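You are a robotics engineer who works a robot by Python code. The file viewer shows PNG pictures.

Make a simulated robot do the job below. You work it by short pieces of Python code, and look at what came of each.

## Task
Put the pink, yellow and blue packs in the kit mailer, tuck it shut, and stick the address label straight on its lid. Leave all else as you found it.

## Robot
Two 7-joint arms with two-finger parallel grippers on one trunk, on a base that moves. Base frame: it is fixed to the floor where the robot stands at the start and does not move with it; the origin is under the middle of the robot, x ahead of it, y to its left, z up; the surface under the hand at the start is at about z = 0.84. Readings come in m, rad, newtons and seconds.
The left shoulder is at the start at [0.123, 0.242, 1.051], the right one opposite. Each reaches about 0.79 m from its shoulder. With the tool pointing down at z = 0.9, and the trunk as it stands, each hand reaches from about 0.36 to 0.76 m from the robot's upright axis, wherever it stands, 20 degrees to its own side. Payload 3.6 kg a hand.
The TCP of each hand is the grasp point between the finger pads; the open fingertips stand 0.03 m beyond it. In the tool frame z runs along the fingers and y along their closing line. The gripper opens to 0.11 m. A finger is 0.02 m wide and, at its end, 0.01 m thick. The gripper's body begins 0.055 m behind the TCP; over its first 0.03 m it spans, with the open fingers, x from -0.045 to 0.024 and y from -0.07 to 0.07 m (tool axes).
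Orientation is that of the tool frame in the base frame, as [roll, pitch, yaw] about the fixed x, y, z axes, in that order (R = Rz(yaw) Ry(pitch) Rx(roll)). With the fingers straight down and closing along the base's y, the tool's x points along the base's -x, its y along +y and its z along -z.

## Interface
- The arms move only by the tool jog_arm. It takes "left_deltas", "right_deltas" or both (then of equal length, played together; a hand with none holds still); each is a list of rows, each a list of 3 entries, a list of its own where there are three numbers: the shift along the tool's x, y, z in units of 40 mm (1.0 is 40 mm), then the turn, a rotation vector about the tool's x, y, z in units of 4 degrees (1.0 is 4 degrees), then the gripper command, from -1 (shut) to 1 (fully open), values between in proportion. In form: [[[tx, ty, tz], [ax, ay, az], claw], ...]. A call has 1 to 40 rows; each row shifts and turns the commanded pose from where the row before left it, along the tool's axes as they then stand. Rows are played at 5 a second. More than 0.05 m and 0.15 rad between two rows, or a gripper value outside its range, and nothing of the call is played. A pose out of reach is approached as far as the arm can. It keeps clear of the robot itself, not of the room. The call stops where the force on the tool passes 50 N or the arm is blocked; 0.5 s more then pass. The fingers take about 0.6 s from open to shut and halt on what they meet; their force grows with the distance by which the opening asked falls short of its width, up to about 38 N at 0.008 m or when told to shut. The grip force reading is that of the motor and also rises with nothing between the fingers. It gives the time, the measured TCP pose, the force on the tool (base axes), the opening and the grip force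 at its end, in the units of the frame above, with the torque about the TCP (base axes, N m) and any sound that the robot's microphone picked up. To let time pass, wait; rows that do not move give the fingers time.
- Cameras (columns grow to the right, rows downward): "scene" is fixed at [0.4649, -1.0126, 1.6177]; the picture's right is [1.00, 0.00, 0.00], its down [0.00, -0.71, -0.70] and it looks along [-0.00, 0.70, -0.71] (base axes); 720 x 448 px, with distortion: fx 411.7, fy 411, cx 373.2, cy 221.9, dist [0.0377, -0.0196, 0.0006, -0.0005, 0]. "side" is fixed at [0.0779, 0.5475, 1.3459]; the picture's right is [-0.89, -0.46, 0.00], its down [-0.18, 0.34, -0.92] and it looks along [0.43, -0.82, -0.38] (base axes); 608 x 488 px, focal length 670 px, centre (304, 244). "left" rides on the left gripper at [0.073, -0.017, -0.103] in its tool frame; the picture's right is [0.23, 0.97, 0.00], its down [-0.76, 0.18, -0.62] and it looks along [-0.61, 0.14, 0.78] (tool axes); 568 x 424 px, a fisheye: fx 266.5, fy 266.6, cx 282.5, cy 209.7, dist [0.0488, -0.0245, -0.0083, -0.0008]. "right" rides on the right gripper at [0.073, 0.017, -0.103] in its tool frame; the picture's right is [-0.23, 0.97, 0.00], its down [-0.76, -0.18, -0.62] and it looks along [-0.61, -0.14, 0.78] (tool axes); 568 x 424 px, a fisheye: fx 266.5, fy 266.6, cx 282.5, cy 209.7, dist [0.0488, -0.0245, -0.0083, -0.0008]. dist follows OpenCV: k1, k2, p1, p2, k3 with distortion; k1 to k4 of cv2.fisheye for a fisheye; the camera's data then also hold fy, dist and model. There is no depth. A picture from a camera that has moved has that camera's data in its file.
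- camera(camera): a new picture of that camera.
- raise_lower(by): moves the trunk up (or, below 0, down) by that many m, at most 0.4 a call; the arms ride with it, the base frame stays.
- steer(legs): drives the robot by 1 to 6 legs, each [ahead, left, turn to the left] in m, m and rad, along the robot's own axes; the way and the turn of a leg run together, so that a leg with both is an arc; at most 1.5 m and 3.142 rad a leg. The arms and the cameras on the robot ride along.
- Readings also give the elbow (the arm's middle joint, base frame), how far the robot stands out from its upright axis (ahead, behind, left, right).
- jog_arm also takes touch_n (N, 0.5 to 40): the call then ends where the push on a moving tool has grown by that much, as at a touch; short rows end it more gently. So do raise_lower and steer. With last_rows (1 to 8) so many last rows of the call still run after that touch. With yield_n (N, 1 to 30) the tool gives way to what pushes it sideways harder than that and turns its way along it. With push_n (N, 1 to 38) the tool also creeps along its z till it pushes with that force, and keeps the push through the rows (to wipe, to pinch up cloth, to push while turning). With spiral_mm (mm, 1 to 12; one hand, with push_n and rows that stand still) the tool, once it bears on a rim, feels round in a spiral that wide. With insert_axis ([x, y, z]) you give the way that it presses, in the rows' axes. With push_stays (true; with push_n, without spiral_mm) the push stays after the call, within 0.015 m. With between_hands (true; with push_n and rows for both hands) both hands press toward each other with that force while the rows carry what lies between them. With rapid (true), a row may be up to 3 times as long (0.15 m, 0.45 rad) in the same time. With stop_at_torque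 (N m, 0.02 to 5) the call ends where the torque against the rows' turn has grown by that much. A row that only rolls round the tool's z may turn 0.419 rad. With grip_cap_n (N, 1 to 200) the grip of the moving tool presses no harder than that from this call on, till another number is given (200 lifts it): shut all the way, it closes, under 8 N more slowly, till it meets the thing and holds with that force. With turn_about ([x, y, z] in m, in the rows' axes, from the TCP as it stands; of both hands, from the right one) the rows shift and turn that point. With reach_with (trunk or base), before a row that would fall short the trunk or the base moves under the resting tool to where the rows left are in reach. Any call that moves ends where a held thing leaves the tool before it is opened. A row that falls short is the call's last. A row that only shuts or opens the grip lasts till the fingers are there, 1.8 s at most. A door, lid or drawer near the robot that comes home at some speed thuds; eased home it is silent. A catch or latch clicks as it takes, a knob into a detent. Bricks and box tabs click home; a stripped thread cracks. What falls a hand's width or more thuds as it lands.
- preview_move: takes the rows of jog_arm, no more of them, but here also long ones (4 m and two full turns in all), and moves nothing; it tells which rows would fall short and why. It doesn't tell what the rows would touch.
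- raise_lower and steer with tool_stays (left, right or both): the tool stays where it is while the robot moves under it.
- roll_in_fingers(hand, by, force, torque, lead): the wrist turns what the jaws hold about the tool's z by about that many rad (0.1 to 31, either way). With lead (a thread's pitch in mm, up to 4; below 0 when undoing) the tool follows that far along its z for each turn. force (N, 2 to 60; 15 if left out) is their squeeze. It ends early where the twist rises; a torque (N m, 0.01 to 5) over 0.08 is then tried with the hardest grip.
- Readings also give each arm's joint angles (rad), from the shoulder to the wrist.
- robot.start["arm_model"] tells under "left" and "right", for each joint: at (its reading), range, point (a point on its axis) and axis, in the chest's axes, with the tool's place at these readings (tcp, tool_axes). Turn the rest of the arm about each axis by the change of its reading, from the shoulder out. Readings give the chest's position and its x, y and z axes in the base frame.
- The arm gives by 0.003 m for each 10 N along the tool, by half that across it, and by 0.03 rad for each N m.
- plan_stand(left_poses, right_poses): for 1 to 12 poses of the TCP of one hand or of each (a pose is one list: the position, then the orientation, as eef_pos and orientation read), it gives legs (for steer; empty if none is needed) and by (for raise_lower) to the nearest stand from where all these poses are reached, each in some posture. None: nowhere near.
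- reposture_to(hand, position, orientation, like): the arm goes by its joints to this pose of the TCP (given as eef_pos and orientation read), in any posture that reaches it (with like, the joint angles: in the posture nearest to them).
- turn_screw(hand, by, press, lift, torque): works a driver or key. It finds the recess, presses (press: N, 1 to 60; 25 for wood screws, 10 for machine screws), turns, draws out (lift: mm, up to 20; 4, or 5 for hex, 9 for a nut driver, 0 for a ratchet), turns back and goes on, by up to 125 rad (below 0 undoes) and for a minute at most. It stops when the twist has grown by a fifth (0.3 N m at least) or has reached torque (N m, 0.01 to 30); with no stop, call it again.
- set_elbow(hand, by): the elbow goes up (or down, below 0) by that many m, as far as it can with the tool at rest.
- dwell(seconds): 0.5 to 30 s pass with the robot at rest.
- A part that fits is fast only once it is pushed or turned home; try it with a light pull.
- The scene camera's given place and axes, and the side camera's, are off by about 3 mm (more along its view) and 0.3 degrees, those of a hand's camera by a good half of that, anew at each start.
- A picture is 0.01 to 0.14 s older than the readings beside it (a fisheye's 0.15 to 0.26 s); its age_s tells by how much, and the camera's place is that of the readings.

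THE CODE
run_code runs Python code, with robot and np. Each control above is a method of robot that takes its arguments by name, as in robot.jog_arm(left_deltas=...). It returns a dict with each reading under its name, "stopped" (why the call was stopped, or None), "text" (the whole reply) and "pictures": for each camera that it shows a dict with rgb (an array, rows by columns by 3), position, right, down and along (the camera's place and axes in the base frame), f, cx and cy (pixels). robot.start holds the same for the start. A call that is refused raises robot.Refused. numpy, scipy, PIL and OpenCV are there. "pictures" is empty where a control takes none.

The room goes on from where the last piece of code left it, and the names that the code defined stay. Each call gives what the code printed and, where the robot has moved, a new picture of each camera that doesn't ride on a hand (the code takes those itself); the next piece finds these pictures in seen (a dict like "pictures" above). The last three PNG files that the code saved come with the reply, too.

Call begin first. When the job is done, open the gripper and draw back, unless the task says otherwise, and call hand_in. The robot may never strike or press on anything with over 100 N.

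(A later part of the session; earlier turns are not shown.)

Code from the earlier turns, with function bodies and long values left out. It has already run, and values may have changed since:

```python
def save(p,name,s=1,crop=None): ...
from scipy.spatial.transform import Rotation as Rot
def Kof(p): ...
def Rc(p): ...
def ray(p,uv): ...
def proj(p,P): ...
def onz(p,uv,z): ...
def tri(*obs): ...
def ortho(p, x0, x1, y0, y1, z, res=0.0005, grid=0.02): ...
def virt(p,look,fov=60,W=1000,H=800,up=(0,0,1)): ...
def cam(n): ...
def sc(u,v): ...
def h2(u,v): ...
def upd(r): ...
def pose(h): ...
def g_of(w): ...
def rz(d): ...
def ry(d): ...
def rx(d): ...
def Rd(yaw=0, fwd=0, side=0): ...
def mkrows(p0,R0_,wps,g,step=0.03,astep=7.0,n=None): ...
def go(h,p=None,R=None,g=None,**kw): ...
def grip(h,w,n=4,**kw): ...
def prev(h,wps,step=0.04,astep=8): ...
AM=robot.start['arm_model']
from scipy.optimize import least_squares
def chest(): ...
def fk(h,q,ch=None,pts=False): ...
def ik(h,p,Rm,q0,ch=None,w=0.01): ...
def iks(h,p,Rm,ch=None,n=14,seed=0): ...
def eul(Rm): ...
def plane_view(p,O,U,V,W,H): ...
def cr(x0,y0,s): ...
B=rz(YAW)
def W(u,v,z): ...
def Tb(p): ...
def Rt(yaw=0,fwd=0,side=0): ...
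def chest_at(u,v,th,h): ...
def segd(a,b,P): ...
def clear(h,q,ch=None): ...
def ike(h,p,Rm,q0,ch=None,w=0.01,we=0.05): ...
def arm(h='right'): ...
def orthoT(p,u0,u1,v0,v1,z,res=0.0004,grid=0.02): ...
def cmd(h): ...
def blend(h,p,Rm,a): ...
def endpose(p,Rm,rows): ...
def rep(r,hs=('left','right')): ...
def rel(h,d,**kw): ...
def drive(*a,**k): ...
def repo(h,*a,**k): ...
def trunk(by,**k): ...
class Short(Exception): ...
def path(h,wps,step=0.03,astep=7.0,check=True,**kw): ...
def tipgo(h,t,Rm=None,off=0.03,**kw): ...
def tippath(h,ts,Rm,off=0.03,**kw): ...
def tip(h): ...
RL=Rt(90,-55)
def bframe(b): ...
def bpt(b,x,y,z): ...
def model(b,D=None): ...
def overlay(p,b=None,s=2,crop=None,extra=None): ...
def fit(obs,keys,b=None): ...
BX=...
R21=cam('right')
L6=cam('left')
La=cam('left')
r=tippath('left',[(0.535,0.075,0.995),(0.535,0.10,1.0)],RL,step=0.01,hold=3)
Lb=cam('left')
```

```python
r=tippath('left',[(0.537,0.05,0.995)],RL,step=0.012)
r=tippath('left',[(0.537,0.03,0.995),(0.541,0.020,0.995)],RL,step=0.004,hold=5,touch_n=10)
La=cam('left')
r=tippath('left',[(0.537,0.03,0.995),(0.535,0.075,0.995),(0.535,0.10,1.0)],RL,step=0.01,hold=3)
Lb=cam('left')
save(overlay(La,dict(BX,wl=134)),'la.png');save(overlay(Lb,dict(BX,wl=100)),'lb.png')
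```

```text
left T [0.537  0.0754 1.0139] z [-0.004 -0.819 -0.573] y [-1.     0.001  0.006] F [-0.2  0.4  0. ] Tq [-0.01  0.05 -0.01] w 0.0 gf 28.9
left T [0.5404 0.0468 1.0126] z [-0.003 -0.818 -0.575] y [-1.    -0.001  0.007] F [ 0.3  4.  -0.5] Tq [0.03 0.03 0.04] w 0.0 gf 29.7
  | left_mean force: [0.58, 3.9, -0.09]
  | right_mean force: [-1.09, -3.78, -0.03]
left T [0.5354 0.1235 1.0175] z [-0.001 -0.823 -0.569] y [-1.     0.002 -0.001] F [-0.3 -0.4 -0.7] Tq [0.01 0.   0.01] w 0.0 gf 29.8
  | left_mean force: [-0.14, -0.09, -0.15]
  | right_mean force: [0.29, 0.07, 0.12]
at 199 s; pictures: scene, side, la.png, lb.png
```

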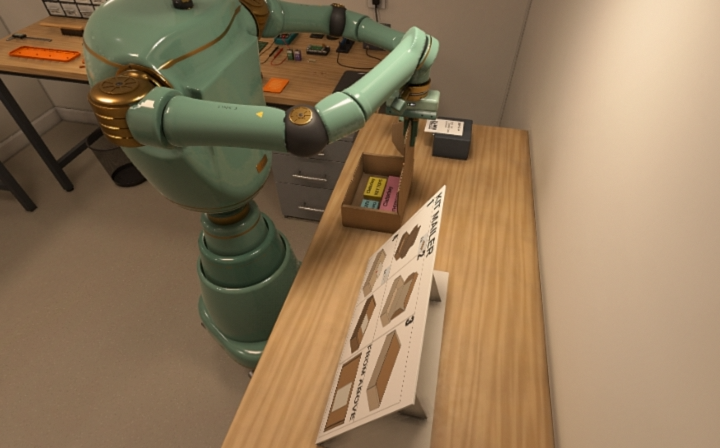

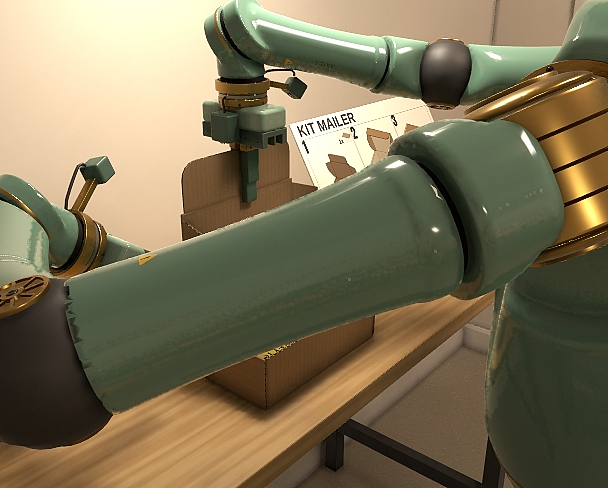

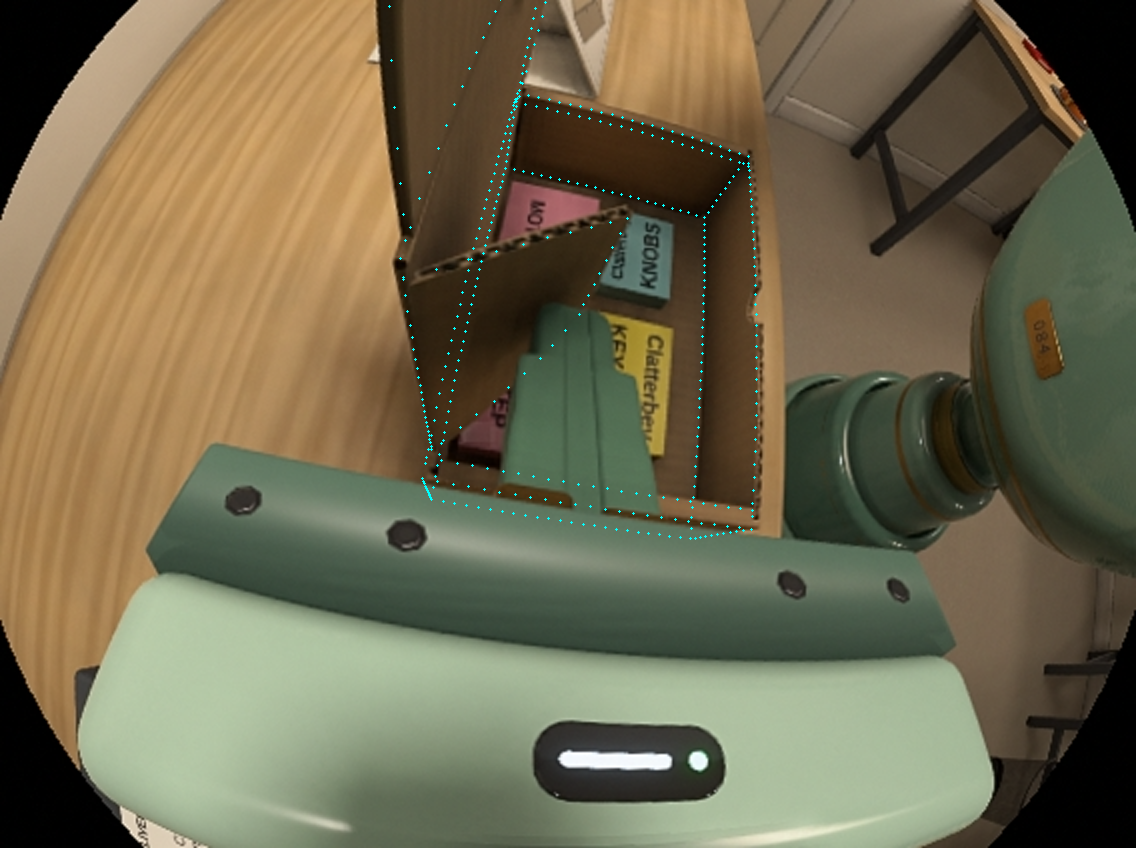

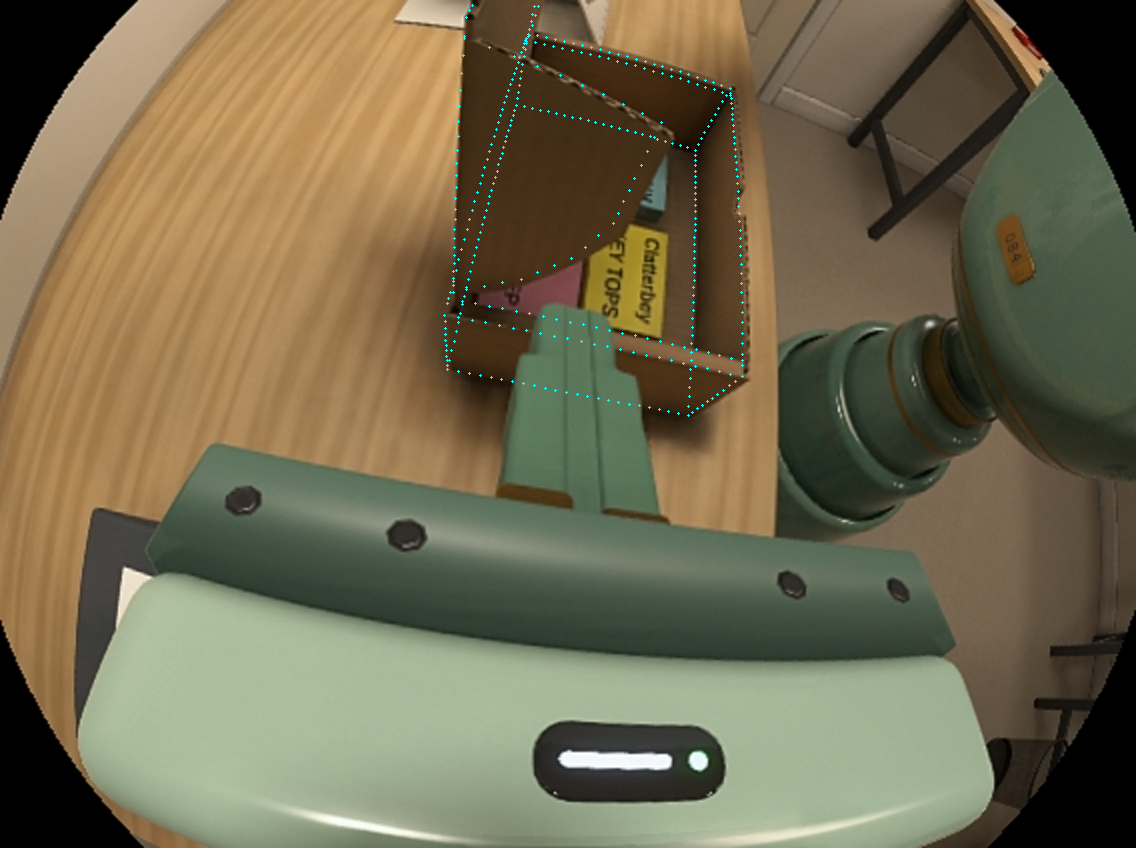

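```python
BX.update(wl=99)
r=tippath('left',[(0.53,0.16,1.05),(0.52,0.2,1.15)],RL)
nb=dict(BX,u=0.51,v=-0.05,yaw=-20)
g=bpt(nb,0.0725,-0.01,0.237)
r=go('right',W(*g),Rt(70),step=0.003,astep=1.2,hold=2)
BX=nb
r=grip('right',0.05,n=4)
r=rel('right',(0,0,0.11),step=0.02)
r=path('right',[(W(0.46,-0.25,1.2),Rt(20,10))]);arm()
R22=cam('right');save(overlay(R22),'r.png');save(overlay(cam('scene'),s=5,crop=(320,60,460,260)),'s.png')
```

```text
left T [0.5183 0.225  1.1663] z [ 0.003 -0.817 -0.577] y [-1.    -0.002 -0.002] F [-0.3 -0.3  0.7] Tq [ 0.01  0.   -0.01] w 0.0 gf 29.7
right T [ 0.5746 -0.0838  1.0772] z [ 0.001 -0.001 -1.   ] y [-0.94   0.34  -0.002] F [-0.9 -0.4 -0.4] Tq [0.   0.   0.05] w 0.0028 gf 16.5
  | left_mean force: [0.21, -0.14, 0.14]
  | right_mean force: [-0.28, 0.16, 0.04]
right T [ 0.5749 -0.0836  1.0771] z [ 0.001 -0.    -1.   ] y [-0.94   0.34  -0.001] F [-0.1 -0.1  0. ] Tq [-0.01 -0.01  0.01] w 0.0503 gf 0.1
  | left_mean force: [-0.08, 0.11, 0.03]
  | right_mean force: [-0.22, 0.08, -0.29]
right T [ 0.5746 -0.0854  1.1857] z [ 0.001 -0.001 -1.   ] y [-0.94   0.34  -0.002] F [-1.   0.6  0.4] Tq [-0.03 -0.01  0.  ] w 0.0503 gf 0.1
right T [ 0.4606 -0.2502  1.2008] z [ 0.168  0.06  -0.984] y [-0.339  0.941 -0.001] F [ 1.  -1.3 -0.1] Tq [-0.03  0.03 -0.03] w 0.0503 gf 0.0
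q [2.065, 0.744, -1.466, 2.011, 2.524, -2.047, 1.639] elbow [ 0.3326 -0.5263  1.3216] clear 0.315 tcp [ 0.4606 -0.2502  1.2008]
at 210 s; pictures: scene, side, r.png, s.png
```

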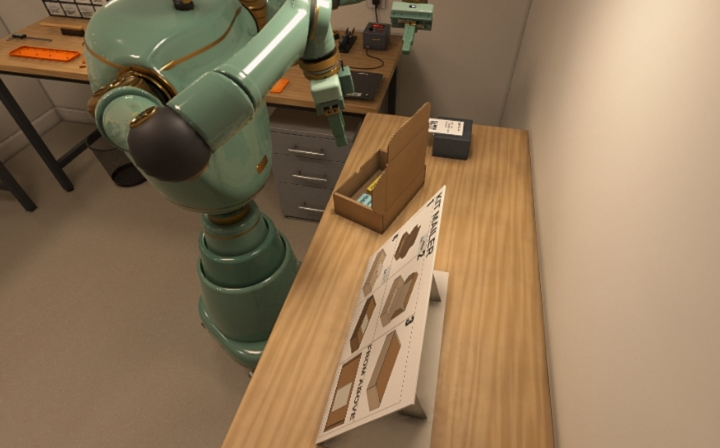

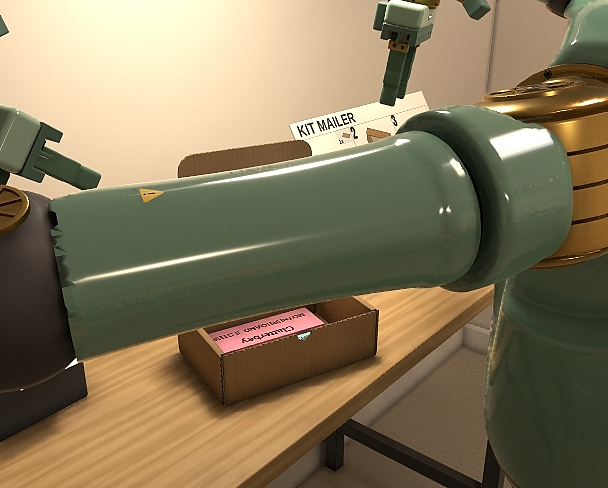

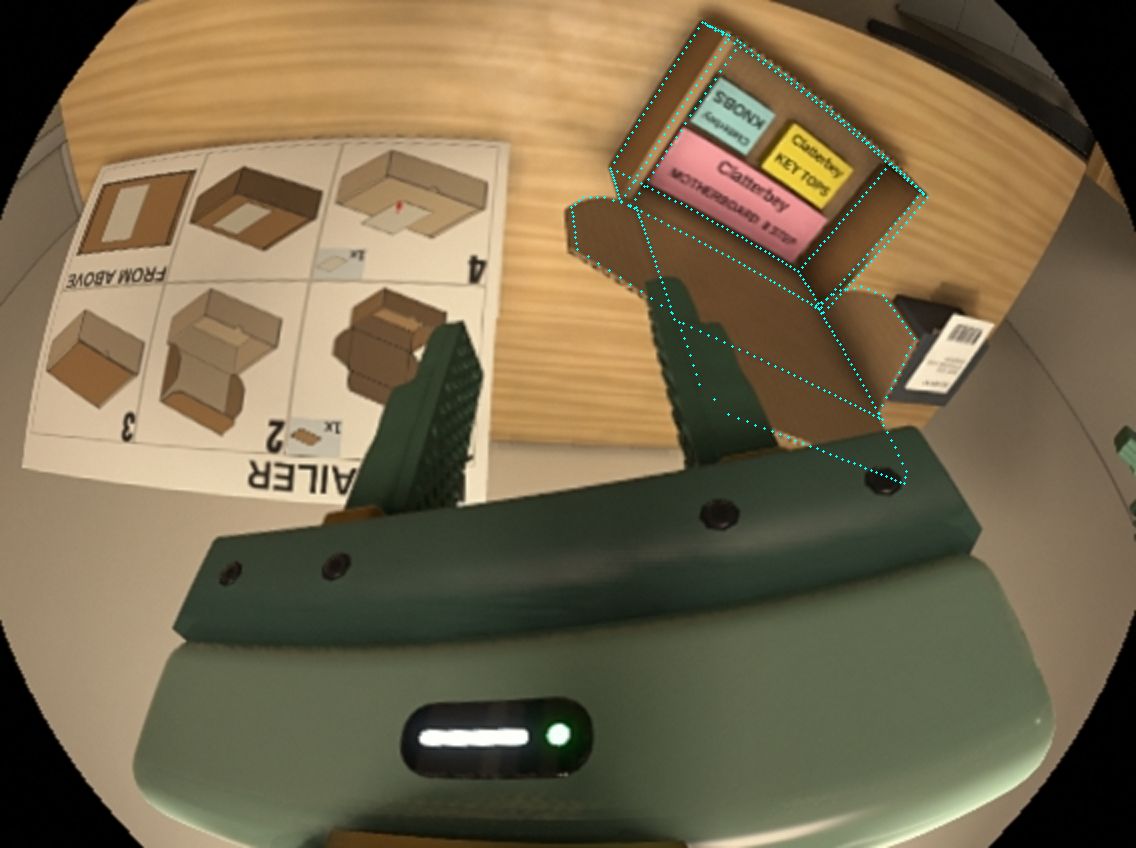

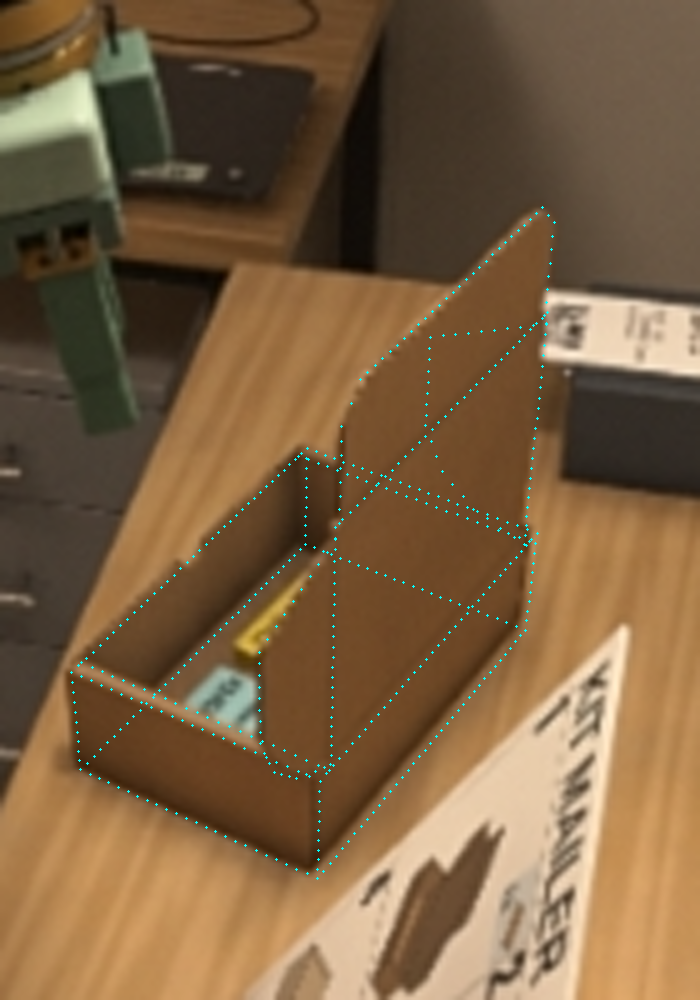

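```python
g=bpt(BX,0.0725,0.012,0.237)
r=path('left',[(W(0.54,0.16,1.2),Rt(90,0)),(W(0.55,0.1,1.2),Rt(170)),(W(g[0],g[1],1.19),Rt(250),g_of(0.05))]);arm('left')
r=go('left',W(g[0],g[1],1.12),step=0.015)
L7=cam('left');save(overlay(L7),'l.png')
RR=Rt(-110,-55)
def btip(x,y,z): return tuple(bpt(BX,x,y,z-0.84))
for t in [btip(0.0985,-0.152,0.995),btip(0.0355,-0.08,0.995)]:
    print(np.round(t,3));_=iks('right',W(*t)-0.03*RR[:,2],RR,n=8)
```

```text
left T [ 0.5851 -0.064   1.1903] z [-0.004  0.002 -1.   ] y [ 0.941 -0.339 -0.005] F [-0.1 -0.5  0.1] Tq [-0.    0.01  0.02] w 0.0501 gf 0.0
q [1.908, 0.103, -1.367, 1.058, -2.391, 2.395, 1.311] elbow [0.4116 0.1495 1.2939] clear 0.234 tcp [ 0.5851 -0.064   1.1903]
left T [ 0.5818 -0.0643  1.1208] z [-0.001 -0.001 -1.   ] y [ 0.939 -0.344 -0.001] F [ 1.   0.4 -0.5] Tq [-0.02  0.04  0.  ] w 0.0501 gf 0.1
[ 0.551 -0.227  0.995]
[ 1.16  1.01 -1.22  1.88 -1.56  0.82 -0.86] margin 0.64 elbow [ 0.14 -0.63  1.13]
[ 1.44  1.03 -1.58  1.88  2.13 -0.64  2.58] margin 0.42 elbow [ 0.15 -0.64  1.17]
[ 0.91  0.92 -0.87  1.88  1.93 -1.03  2.81] margin 0.19 elbow [ 0.14 -0.62  1.09]
[ 2.15 -0.4   2.57  1.87 -0.66 -1.84  1.08] margin 0.00 elbow [ 0.32 -0.31  1.33]
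[ 0.516 -0.137  0.995]
[ 1.26  0.86 -1.38  2.03 -1.95  0.71 -0.32] margin 0.48 elbow [ 0.18 -0.61  1.13]
[ 2.04  0.67 -2.37  2.03  2.32  0.02  2.41] margin 0.20 elbow [ 0.23 -0.58  1.29]
at 218 s; pictures: scene, side, l.png
```

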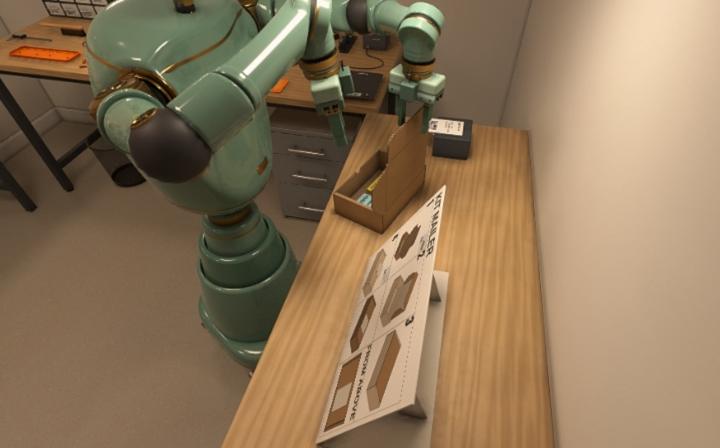

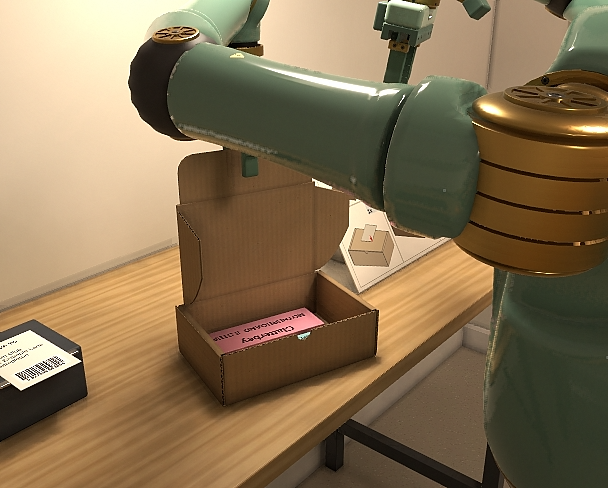

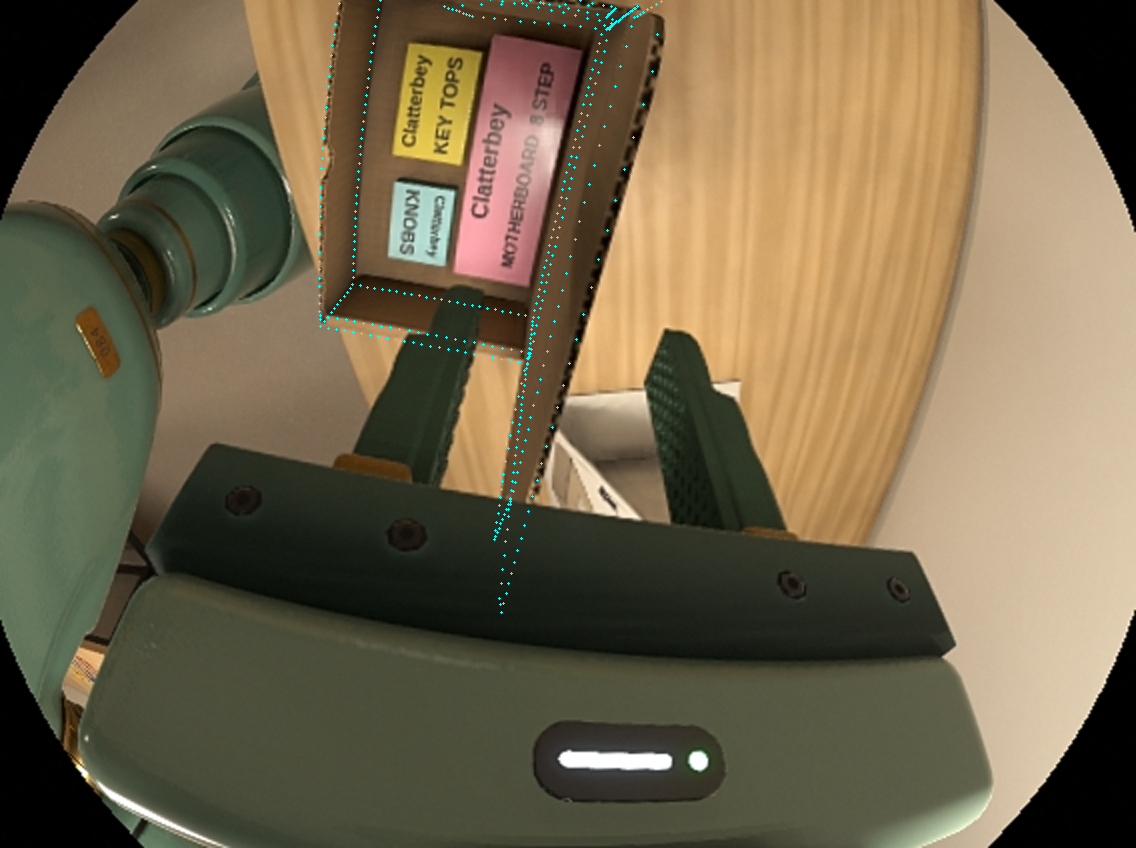

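```python
r=go('right',W(0.44,-0.36,1.24),Rt(10,5),g=-1);arm()
sol=iks('right',W(0.47,-0.33,1.22),RR,n=8)
r=repo('right',W(0.47,-0.33,1.22),RR,[1.6,1.2,-1.1,1.9,-1.5,1.4,-1.0]);arm()
r=go('left',W(g[0]+0.001,g[1],1.077),step=0.008,touch_n=4)
r=grip('left',0.012,n=3)
r=grip('left',0.0005,n=5,grip_cap_n=15)
```

```text
right T [ 0.4378 -0.3606  1.2386] z [ 0.087  0.019 -0.996] y [-0.171  0.985  0.004] F [0.3 0.1 0. ] Tq [-0.02  0.02 -0.01] w 0.0262 gf 0.1
q [2.297, 0.998, -1.604, 1.969, 2.836, -2.281, 1.676] elbow [ 0.2619 -0.5847  1.3304] clear 0.385 tcp [ 0.4378 -0.3606  1.2386]
[ 1.32  1.29 -0.77  2.06 -1.41  1.35 -0.84] margin 0.45 elbow [ 0.07 -0.66  1.2 ]
[ 2.74 -0.28  2.4   2.06 -1.08 -2.06  1.39] margin 0.12 elbow [ 0.21 -0.32  1.47]
[ 1.91  1.36 -1.44  2.06  2.58 -1.18  2.89] margin 0.11 elbow [ 0.05 -0.66  1.24]
[-0.39  1.86  0.72  2.06  2.77 -0.99  2.62] margin 0.09 elbow [ 0.04 -0.65  1.3 ]
right T [ 0.4694 -0.3293  1.2197] z [ 0.279  0.77  -0.574] y [ 0.94 -0.34  0.  ] F [-0.4  1.   0.2] Tq [ 0.01  0.02 -0.02] w 0.0 gf 16.5
[1.571, 1.339, -1.049, 2.059, -1.307, 1.274, -0.866]
q [1.571, 1.339, -1.049, 2.059, -1.307, 1.274, -0.866] elbow [ 0.2025 -0.6348  1.2212] clear 0.342 tcp [ 0.4694 -0.3293  1.2197]
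left T [ 0.5842 -0.0652  1.0761] z [-0.003 -0.    -1.   ] y [ 0.939 -0.344 -0.003] F [-0.1 -1.  -0.8] Tq [-0.02  0.01  0.01] w 0.0501 gf 0.0
left T [ 0.5843 -0.0649  1.076 ] z [-0.002  0.004 -1.   ] y [ 0.939 -0.344 -0.004] F [-0.2  0.4 -0.6] Tq [ 0.   -0.01  0.01] w 0.0125 gf 0.1
  | left_mean force: [0.15, -0.11, -0.08]
  | right_mean force: [-0.01, 0.05, 0.02]
left T [ 0.5841 -0.0652  1.0763] z [-0.006 -0.002 -1.   ] y [ 0.94  -0.34  -0.005] F [-0.3  0.3  1.8] Tq [0.   0.08 0.04] w 0.0028 gf 15.7
  | left_mean force: [-0.2, -0.16, 0.93]
  | right_mean force: [0.08, -0.31, -0.1]
at 233 s; pictures: scene, side
```

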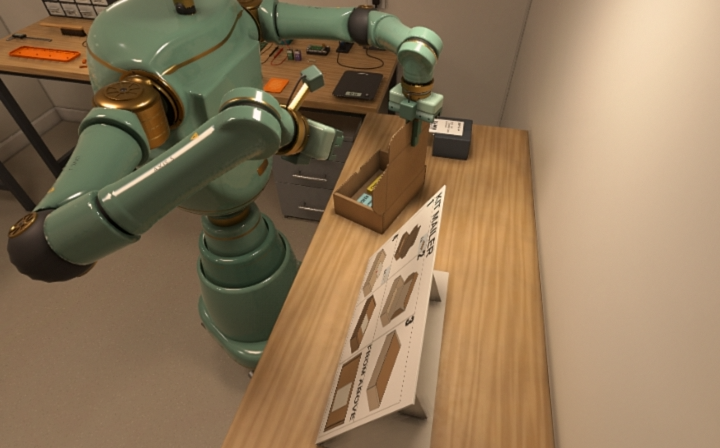

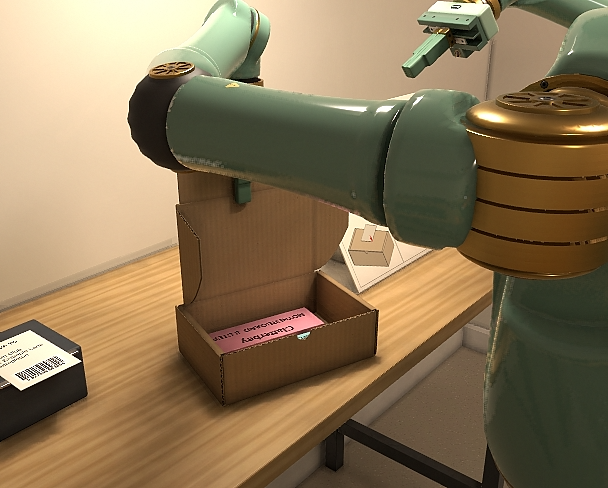

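```python
BX.update(u=0.511)
r=tippath('right',[btip(0.095,-0.2,1.1),btip(0.101,-0.18,1.01)],RR,step=0.02);arm()
R23=cam('right');save(overlay(R23),'r.png')
```

```text
right T [ 0.5362 -0.2765  1.0255] z [ 0.28   0.77  -0.574] y [ 0.939 -0.343 -0.002] F [0.1 0.  0.2] Tq [-0.02 -0.02  0.04] w 0.0 gf 15.9
q [1.187, 1.087, -1.243, 1.885, -1.45, 0.827, -0.956] elbow [ 0.2545 -0.6032  1.155 ] clear 0.183 tcp [ 0.5362 -0.2765  1.0255]
at 236 s; pictures: scene, side, r.png
```

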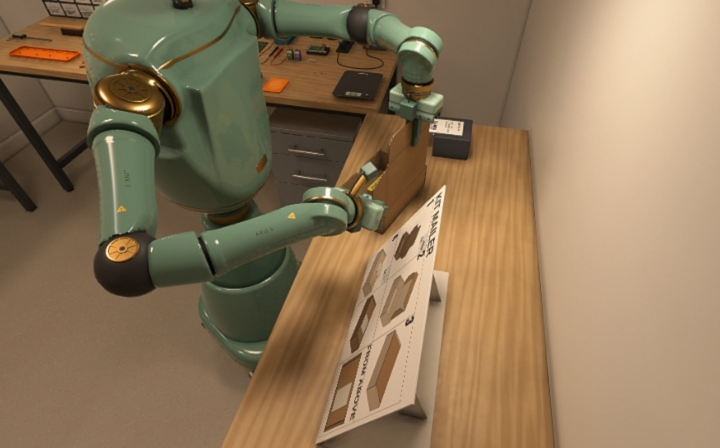

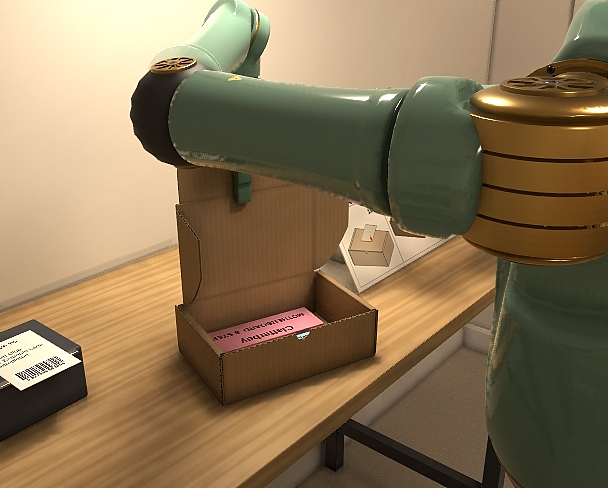

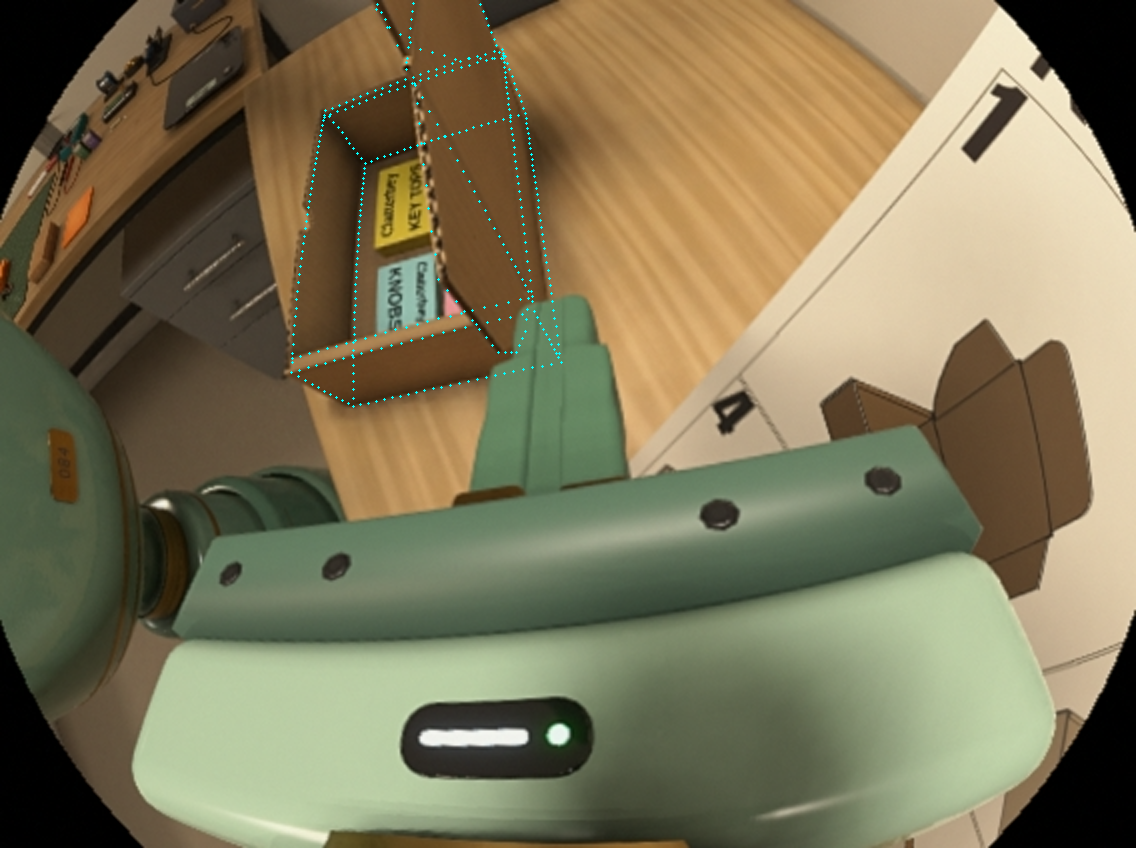

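```python
r=tippath('right',[btip(0.0985,-0.152,0.995)],RR,step=0.012)
r=tippath('right',[btip(x,-y,0.995) for x,y in[(0.0825,0.152),(0.0615,0.148),(0.0445,0.133),(0.0345,0.112),(0.0315,0.09)]],RR,step=0.005,hold=3,touch_n=10)
Ra=cam('right');save(overlay(Ra,dict(BX,wr=120)),'ra.png')
```

```text
right T [ 0.5434 -0.25    1.0124] z [ 0.281  0.768 -0.575] y [ 0.938 -0.346 -0.003] F [0.1 0.4 0.4] Tq [-0.    0.01 -0.02] w 0.0 gf 16.3
right T [ 0.5017 -0.1687  1.0118] z [ 0.283  0.767 -0.576] y [ 0.938 -0.347 -0.001] F [-0.3 -3.4  0.4] Tq [-0.03  0.   -0.03] w 0.0 gf 16.3
  | left_mean force: [0.69, 3.33, 1.08]
  | right_mean force: [-1.06, -3.59, 0.23]
at 243 s; pictures: scene, side, ra.png
```

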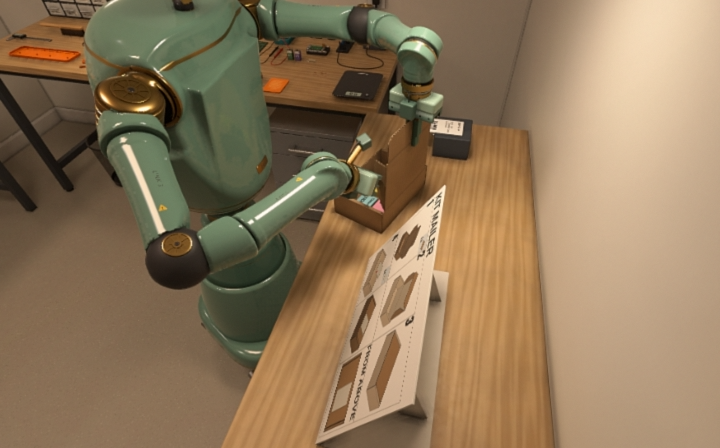

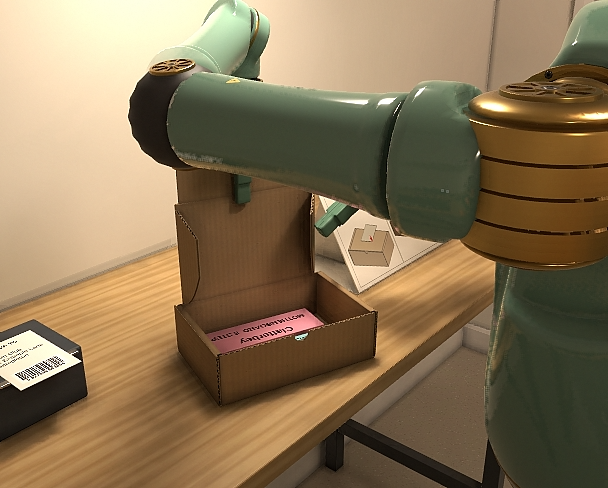

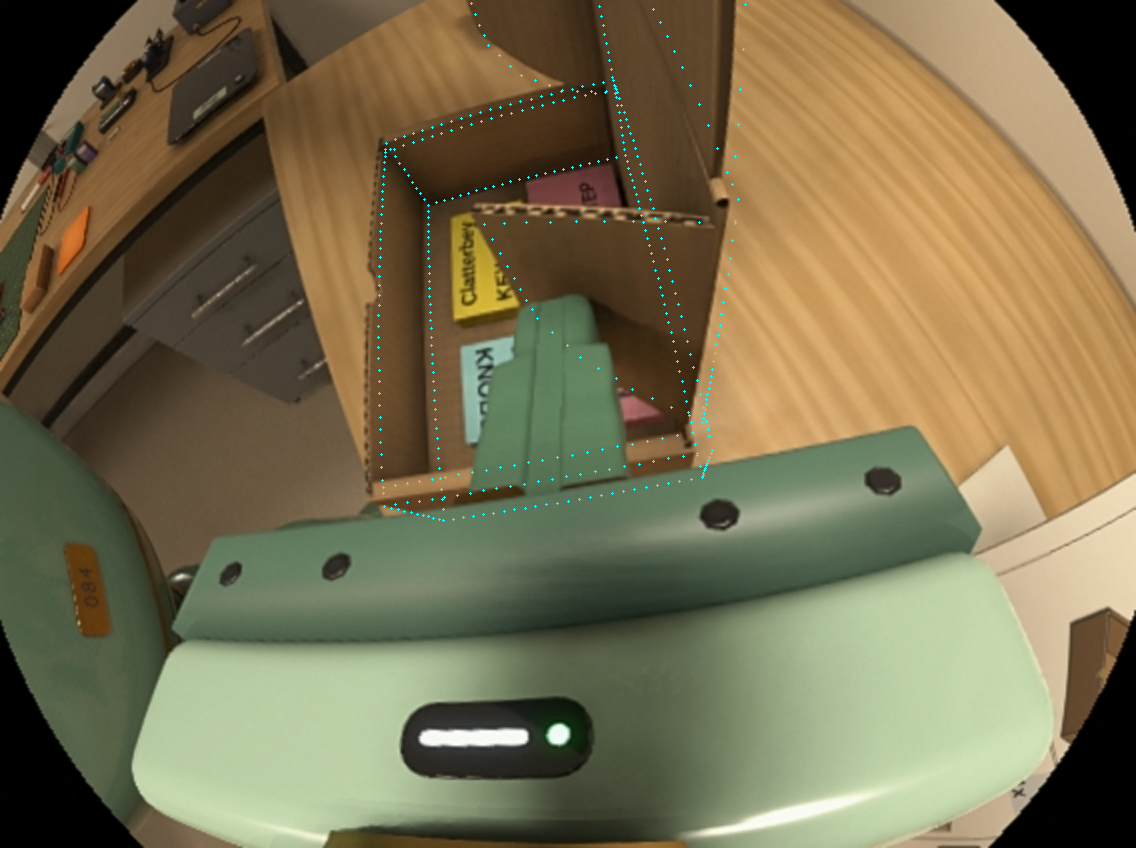

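```python
r=tippath('right',[btip(0.0355,-0.080,0.995)],RR,step=0.004,hold=5,touch_n=10)
r=tippath('right',[btip(0.0315,-0.09,0.995),btip(0.03,-0.135,0.995),btip(0.03,-0.16,1.0)],RR,step=0.01,hold=3)
Rb=cam('right');save(overlay(Rb,dict(BX,wr=100)),'rb.png')
```

```text
right T [ 0.5067 -0.16    1.0122] z [ 0.28   0.769 -0.575] y [ 0.939 -0.344 -0.003] F [-1.7 -3.8 -0.3] Tq [-0.03  0.06 -0.01] w 0.0 gf 17.0
  | left_mean force: [1.46, 3.22, 1.41]
  | right_mean force: [-2.54, -3.09, -0.64]
right T [ 0.4769 -0.2327  1.0173] z [ 0.278  0.772 -0.572] y [ 0.942 -0.336  0.004] F [0.9 0.3 0.2] Tq [0.03 0.03 0.  ] w 0.0 gf 16.3
  | left_mean force: [-0.02, 0.38, 1.8]
  | right_mean force: [-0.06, -0.17, 0.13]
at 247 s; pictures: scene, side, rb.png
```

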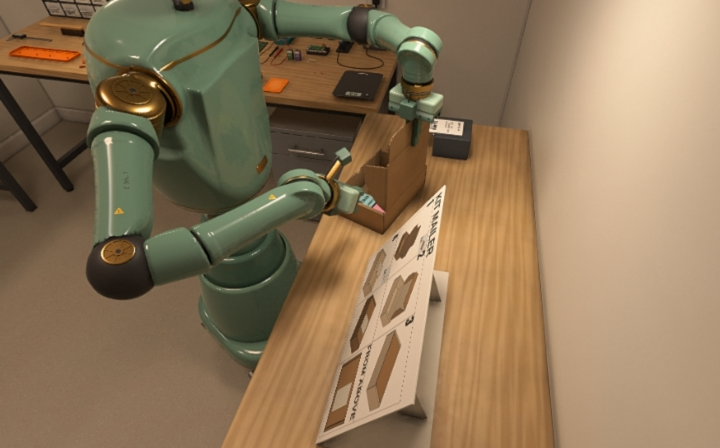

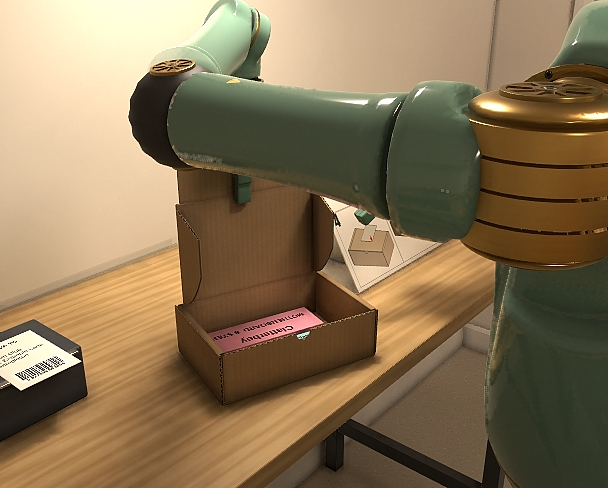

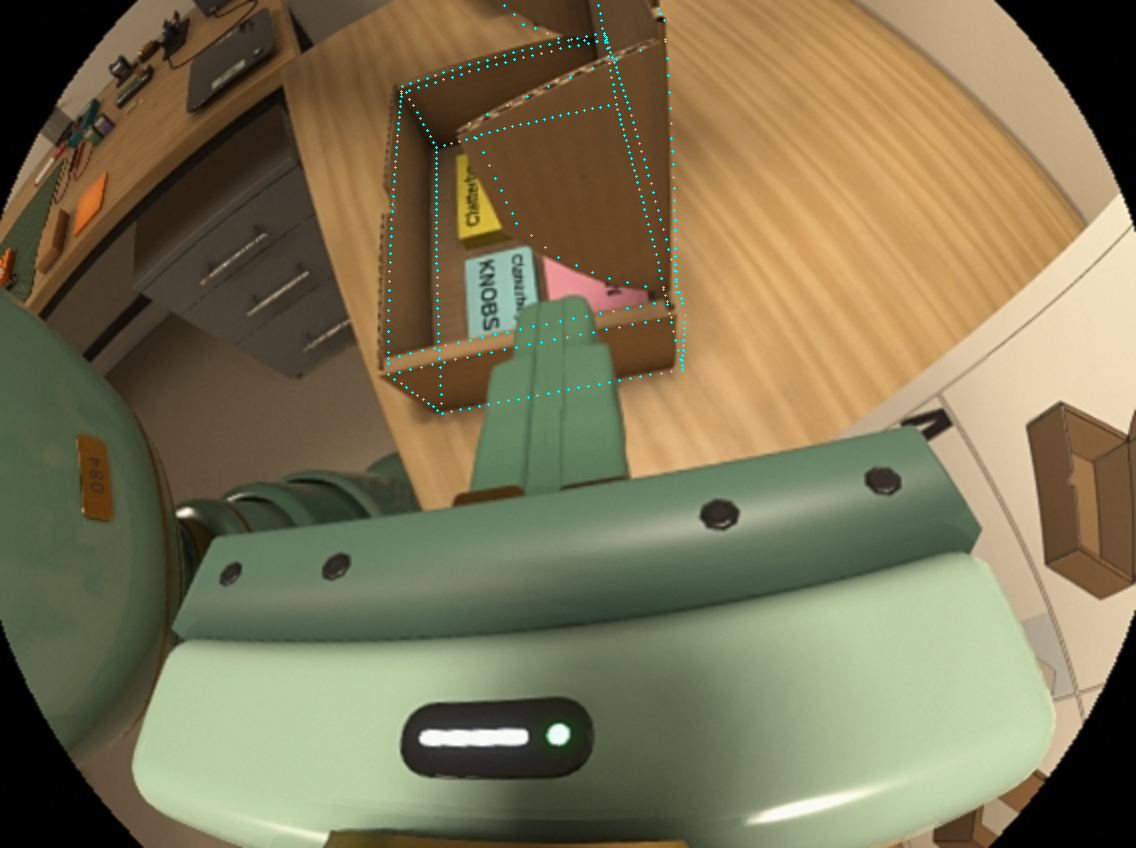

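```python
BX.update(wr=100,u=0.510)
r=tippath('right',[btip(-0.02,-0.14,0.97),btip(-0.02,-0.106,0.935)],RR,step=0.015)
r=tippath('right',[btip(-0.02,-0.106,0.912)],RR,step=0.002,touch_n=4);print(tip('right'))
Rc_=cam('right');save(overlay(Rc_),'r.png')
Rb_=rz(BX['yaw'])
def flap_pose(phi,lid=90,dist=0.05,y=0.012):
    a=np.radians(lid);cre=np.array([0.0735-0.146*np.cos(a),y,0.0705+0.146*np.sin(a)])
    th=lid-phi;d=np.array([-np.cos(np.radians(th)),0,np.sin(np.radians(th))])
    Rm=B@Rb_@ry(-(90-th))@Rd(270)
    return W(*bpt(BX,*(cre+d*dist))),Rm
print(Tb(flap_pose(0)[0]),Tb(flap_pose(90)[0]),Tb(flap_pose(90)[1][:,2]))
_=prev('left',[flap_pose(a) for a in range(0,111,10)])
```

```text
right T [ 0.4474 -0.1685  0.9535] z [ 0.283  0.769 -0.574] y [ 0.939 -0.344  0.002] F [-0.  -0.3 -0.7] Tq [-0.01  0.01 -0.02] w 0.0 gf 16.2
right T [ 0.447  -0.1675  0.9391] z [ 0.286  0.769 -0.572] y [ 0.938 -0.347  0.003] F [ 0.1 -0.6  1.8] Tq [ 0.02 -0.04  0.04] w 0.0 gf 16.0
  STOPPED: stopped in row 9 (right hand): the force on the tool changed by as much as was asked; the commanded pose now lies on the row's line, as far along as the tool got
[ 0.4556 -0.1445  0.9219]
[ 0.5832 -0.0639  1.1065] [ 0.5362 -0.0468  1.0565] [ 0.9397 -0.342  -0.    ]
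23 left hand would fall short: row 13, 14, 15, 16, 17, 18, 19, 20, 21, 22, 23 (row 13: joint 5, 7 at its end (1 is at the shoulder); short by 0.005 m and 0.087 rad; another posture of the arm reaches the last pose; with reach_with the robot looks for a place from which the rows are in reach)
at 252 s; pictures: scene, side, r.png
```

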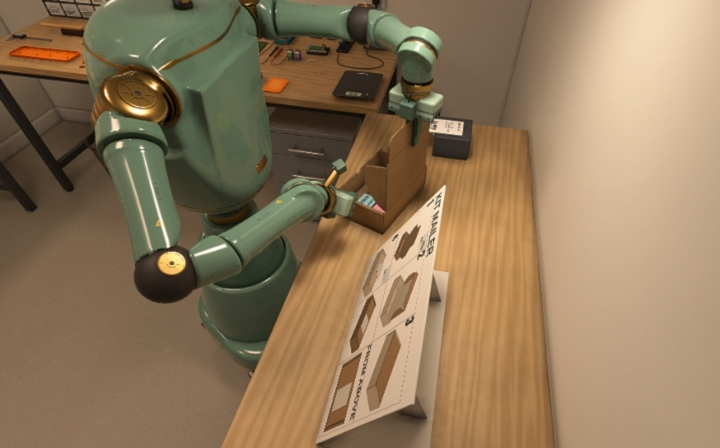

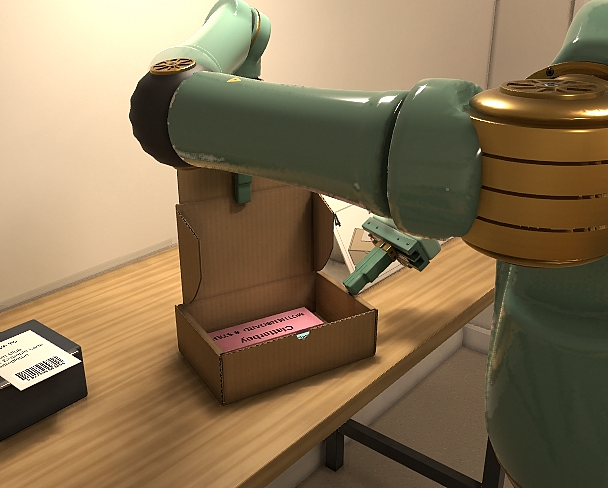

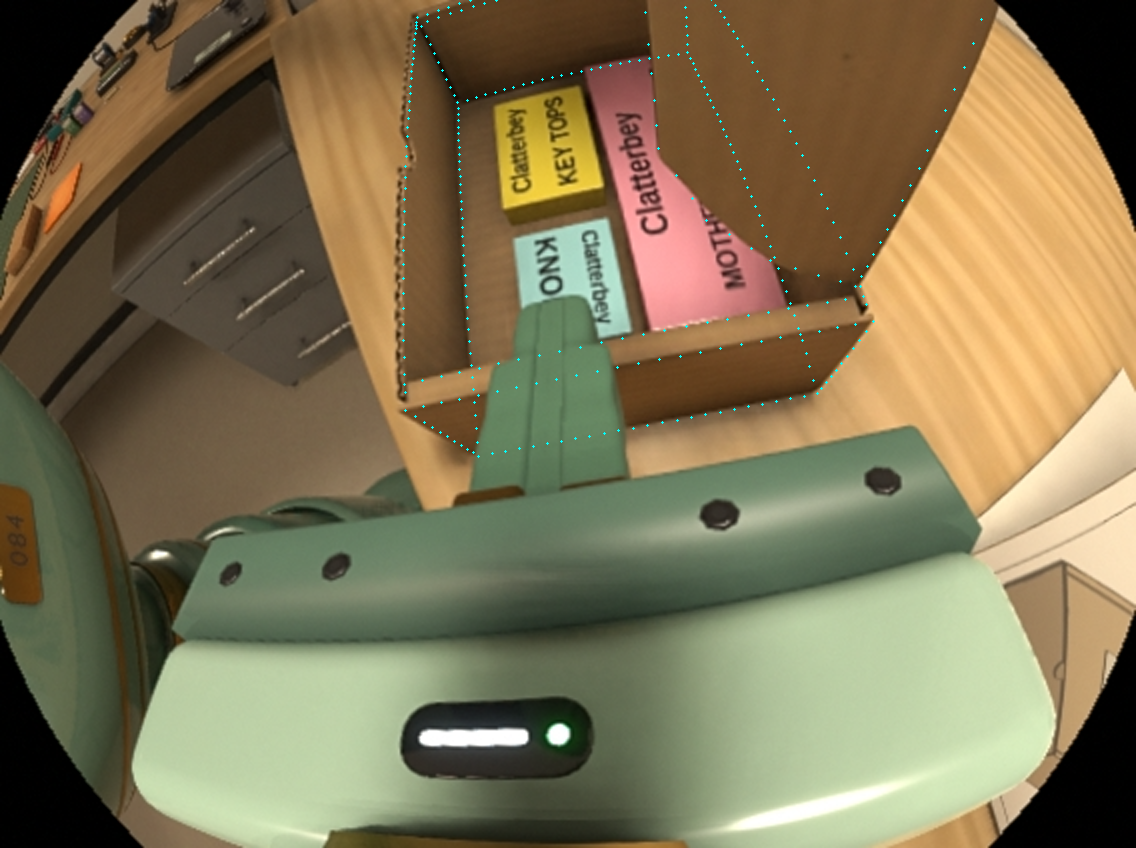

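```python
def track(h,poses,q0,ch=None):
    q=np.array(q0);out=[]
    rg=np.array(AM[h]['range']);mid=rg.mean(1);half=(rg[:,1]-rg[:,0])/2
    for p,Rm in poses:
        qp=q.copy()
        def f(x):
            a,Bm=fk(h,x,ch)
            return np.r_[(a-p)*10,Rot.from_matrix(Bm@Rm.T).as_rotvec()*2,0.01*((x-mid)/half)**3,0.02*(x-qp)]
        s=least_squares(f,np.clip(q,rg[:,0]+1e-3,rg[:,1]-1e-3),bounds=(rg[:,0],rg[:,1]),max_nfev=25)
        q=s.x;out.append((q,np.linalg.norm(s.fun[:6]),np.minimum(q-rg[:,0],rg[:,1]-q).min()))
    return out
for flip in(0,180):
    ps=[(p,Rm@rz(flip)) for p,Rm in[flap_pose(a) for a in range(0,111,10)]]
    print('flip',flip);sols=iks('left',*ps[0],n=8)
    for q0,mg,el in sols:
        o=track('left',ps,q0)
        print(' start',q0.round(2),'maxerr %.3f minmg %.2f'%(max(x[1] for x in o),min(x[2] for x in o)),'mid',o[6][0].round(2),'end',o[-1][0].round(2),Tb(fk('left',o[-1][0],None,True)[2][3]).round(2))
```

```text
flip 0
[ 1.95  0.15 -1.78  1.19 -1.85  1.84  1.65] margin 0.55 elbow [0.43 0.08 1.3 ]
[ 1.79  0.16 -1.5   1.19  2.34 -2.09 -0.17] margin 0.52 elbow [0.44 0.08 1.26]
 start [ 1.95  0.15 -1.78  1.19 -1.85  1.84  1.65] maxerr 1.284 minmg 0.00 mid [ 2.07  0.47 -2.08  2.17 -2.86  1.23  3.  ] end [-0.05 -0.37 -0.16  1.93 -1.67  0.39 -0.4 ] [0.08 0.03 0.94]
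 start [ 1.79  0.16 -1.5   1.19  2.34 -2.09 -0.17] maxerr 0.000 minmg 0.26 mid [ 1.4   0.59 -1.45  2.21  0.84 -1.62  0.22] end [ 1.04  0.56 -1.69  1.93 -0.72 -1.48  0.8 ] [0.32 0.29 1.05]
flip 180
[ 1.96  0.15 -1.79  1.19 -1.83  1.83 -1.49] margin 0.55 elbow [0.43 0.08 1.3 ]
[ 2.04  0.13 -1.93  1.19  2.54 -1.72  2.72] margin 0.28 elbow [0.42 0.07 1.32]
 start [ 1.96  0.15 -1.79  1.19 -1.83  1.83 -1.49] maxerr 1.453 minmg 0.00 mid [ 2.32  0.26 -2.35  2.18 -2.86  1.08  0.27] end [ 2.41 -0.4  -2.57  2.06 -2.86  1.66  0.84] [0.33 0.01 1.39]
 start [ 2.04  0.13 -1.93  1.19  2.54 -1.72  2.72] maxerr 0.580 minmg 0.00 mid [ 0.94  0.44 -0.97  2.21  0.79 -1.79  3.  ] end [ 0.02 -0.11 -0.35  1.93 -1.    0.07  2.4 ] [0.1  0.1  0.92]
at 252 s; pictures: none, as the robot has not moved
```

```python
r=grip('left',0.04,n=4)
r=rel('left',(0,0,0.12),step=0.02)
r=go('left',W(0.52,0.12,1.24));arm('left')
sol=iks('left',W(0.5,0.14,1.24),Rt(250,-15),n=8)
try:
    r=repo('left',W(0.5,0.14,1.24),Rt(250,-15),[1.9,0.5,-1.4,1.4,2.4,-2.1,-0.3]);arm('left')
except robot.Refused as e: print(e)
```

```text
left T [ 0.5841 -0.0643  1.077 ] z [-0.001 -0.002 -1.   ] y [ 0.941 -0.339 -0.001] F [0.3 0.3 0. ] Tq [-0.04  0.   -0.03] w 0.0398 gf 0.0
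  | left_mean force: [-0.01, 0.0, 0.14]
  | right_mean force: [-0.1, 0.11, 1.87]
left T [ 0.5847 -0.064   1.1975] z [-0.001 -0.002 -1.   ] y [ 0.94  -0.341 -0.001] F [ 0.3 -0.3 -0.6] Tq [-0.02  0.05  0.  ] w 0.0398 gf 0.0
left T [0.5189 0.1207 1.2375] z [ 0.    -0.003 -1.   ] y [ 0.94  -0.341  0.002] F [-0.8  0.2  0. ] Tq [-0.02  0.01  0.  ] w 0.0398 gf 0.0
q [2.032, 0.702, -1.435, 1.588, -2.244, 2.475, 1.22] elbow [0.3454 0.3249 1.3228] clear 0.331 tcp [0.5189 0.1207 1.2375]
[ 2.4   0.68 -1.91  1.75 -2.02  2.22  1.39] margin 0.57 elbow [0.37 0.25 1.39]
[ 2.38  0.68 -1.89  1.75  2.71 -2.24 -0.16] margin 0.16 elbow [0.37 0.25 1.39]
[-0.64  2.5   1.08  1.75  2.69 -2.07 -0.3 ] margin 0.07 elbow [0.35 0.24 1.42]
[-0.62  2.51  1.05  1.75 -1.83  2.05  1.45] margin 0.06 elbow [0.35 0.24 1.42]
left T [0.4996 0.1405 1.2409] z [ 0.091  0.245 -0.965] y [ 0.94  -0.341  0.003] F [-0.6 -0.6  0.2] Tq [-0.06  0.02  0.  ] w 0.0398 gf 0.1
[2.274, 0.703, -1.712, 1.745, 2.777, -2.436, 0.019]
q [2.274, 0.703, -1.712, 1.745, 2.777, -2.436, 0.019] elbow [0.3208 0.3253 1.3651] clear 0.328 tcp [0.4996 0.1405 1.2409]
at 264 s; pictures: scene, side
```

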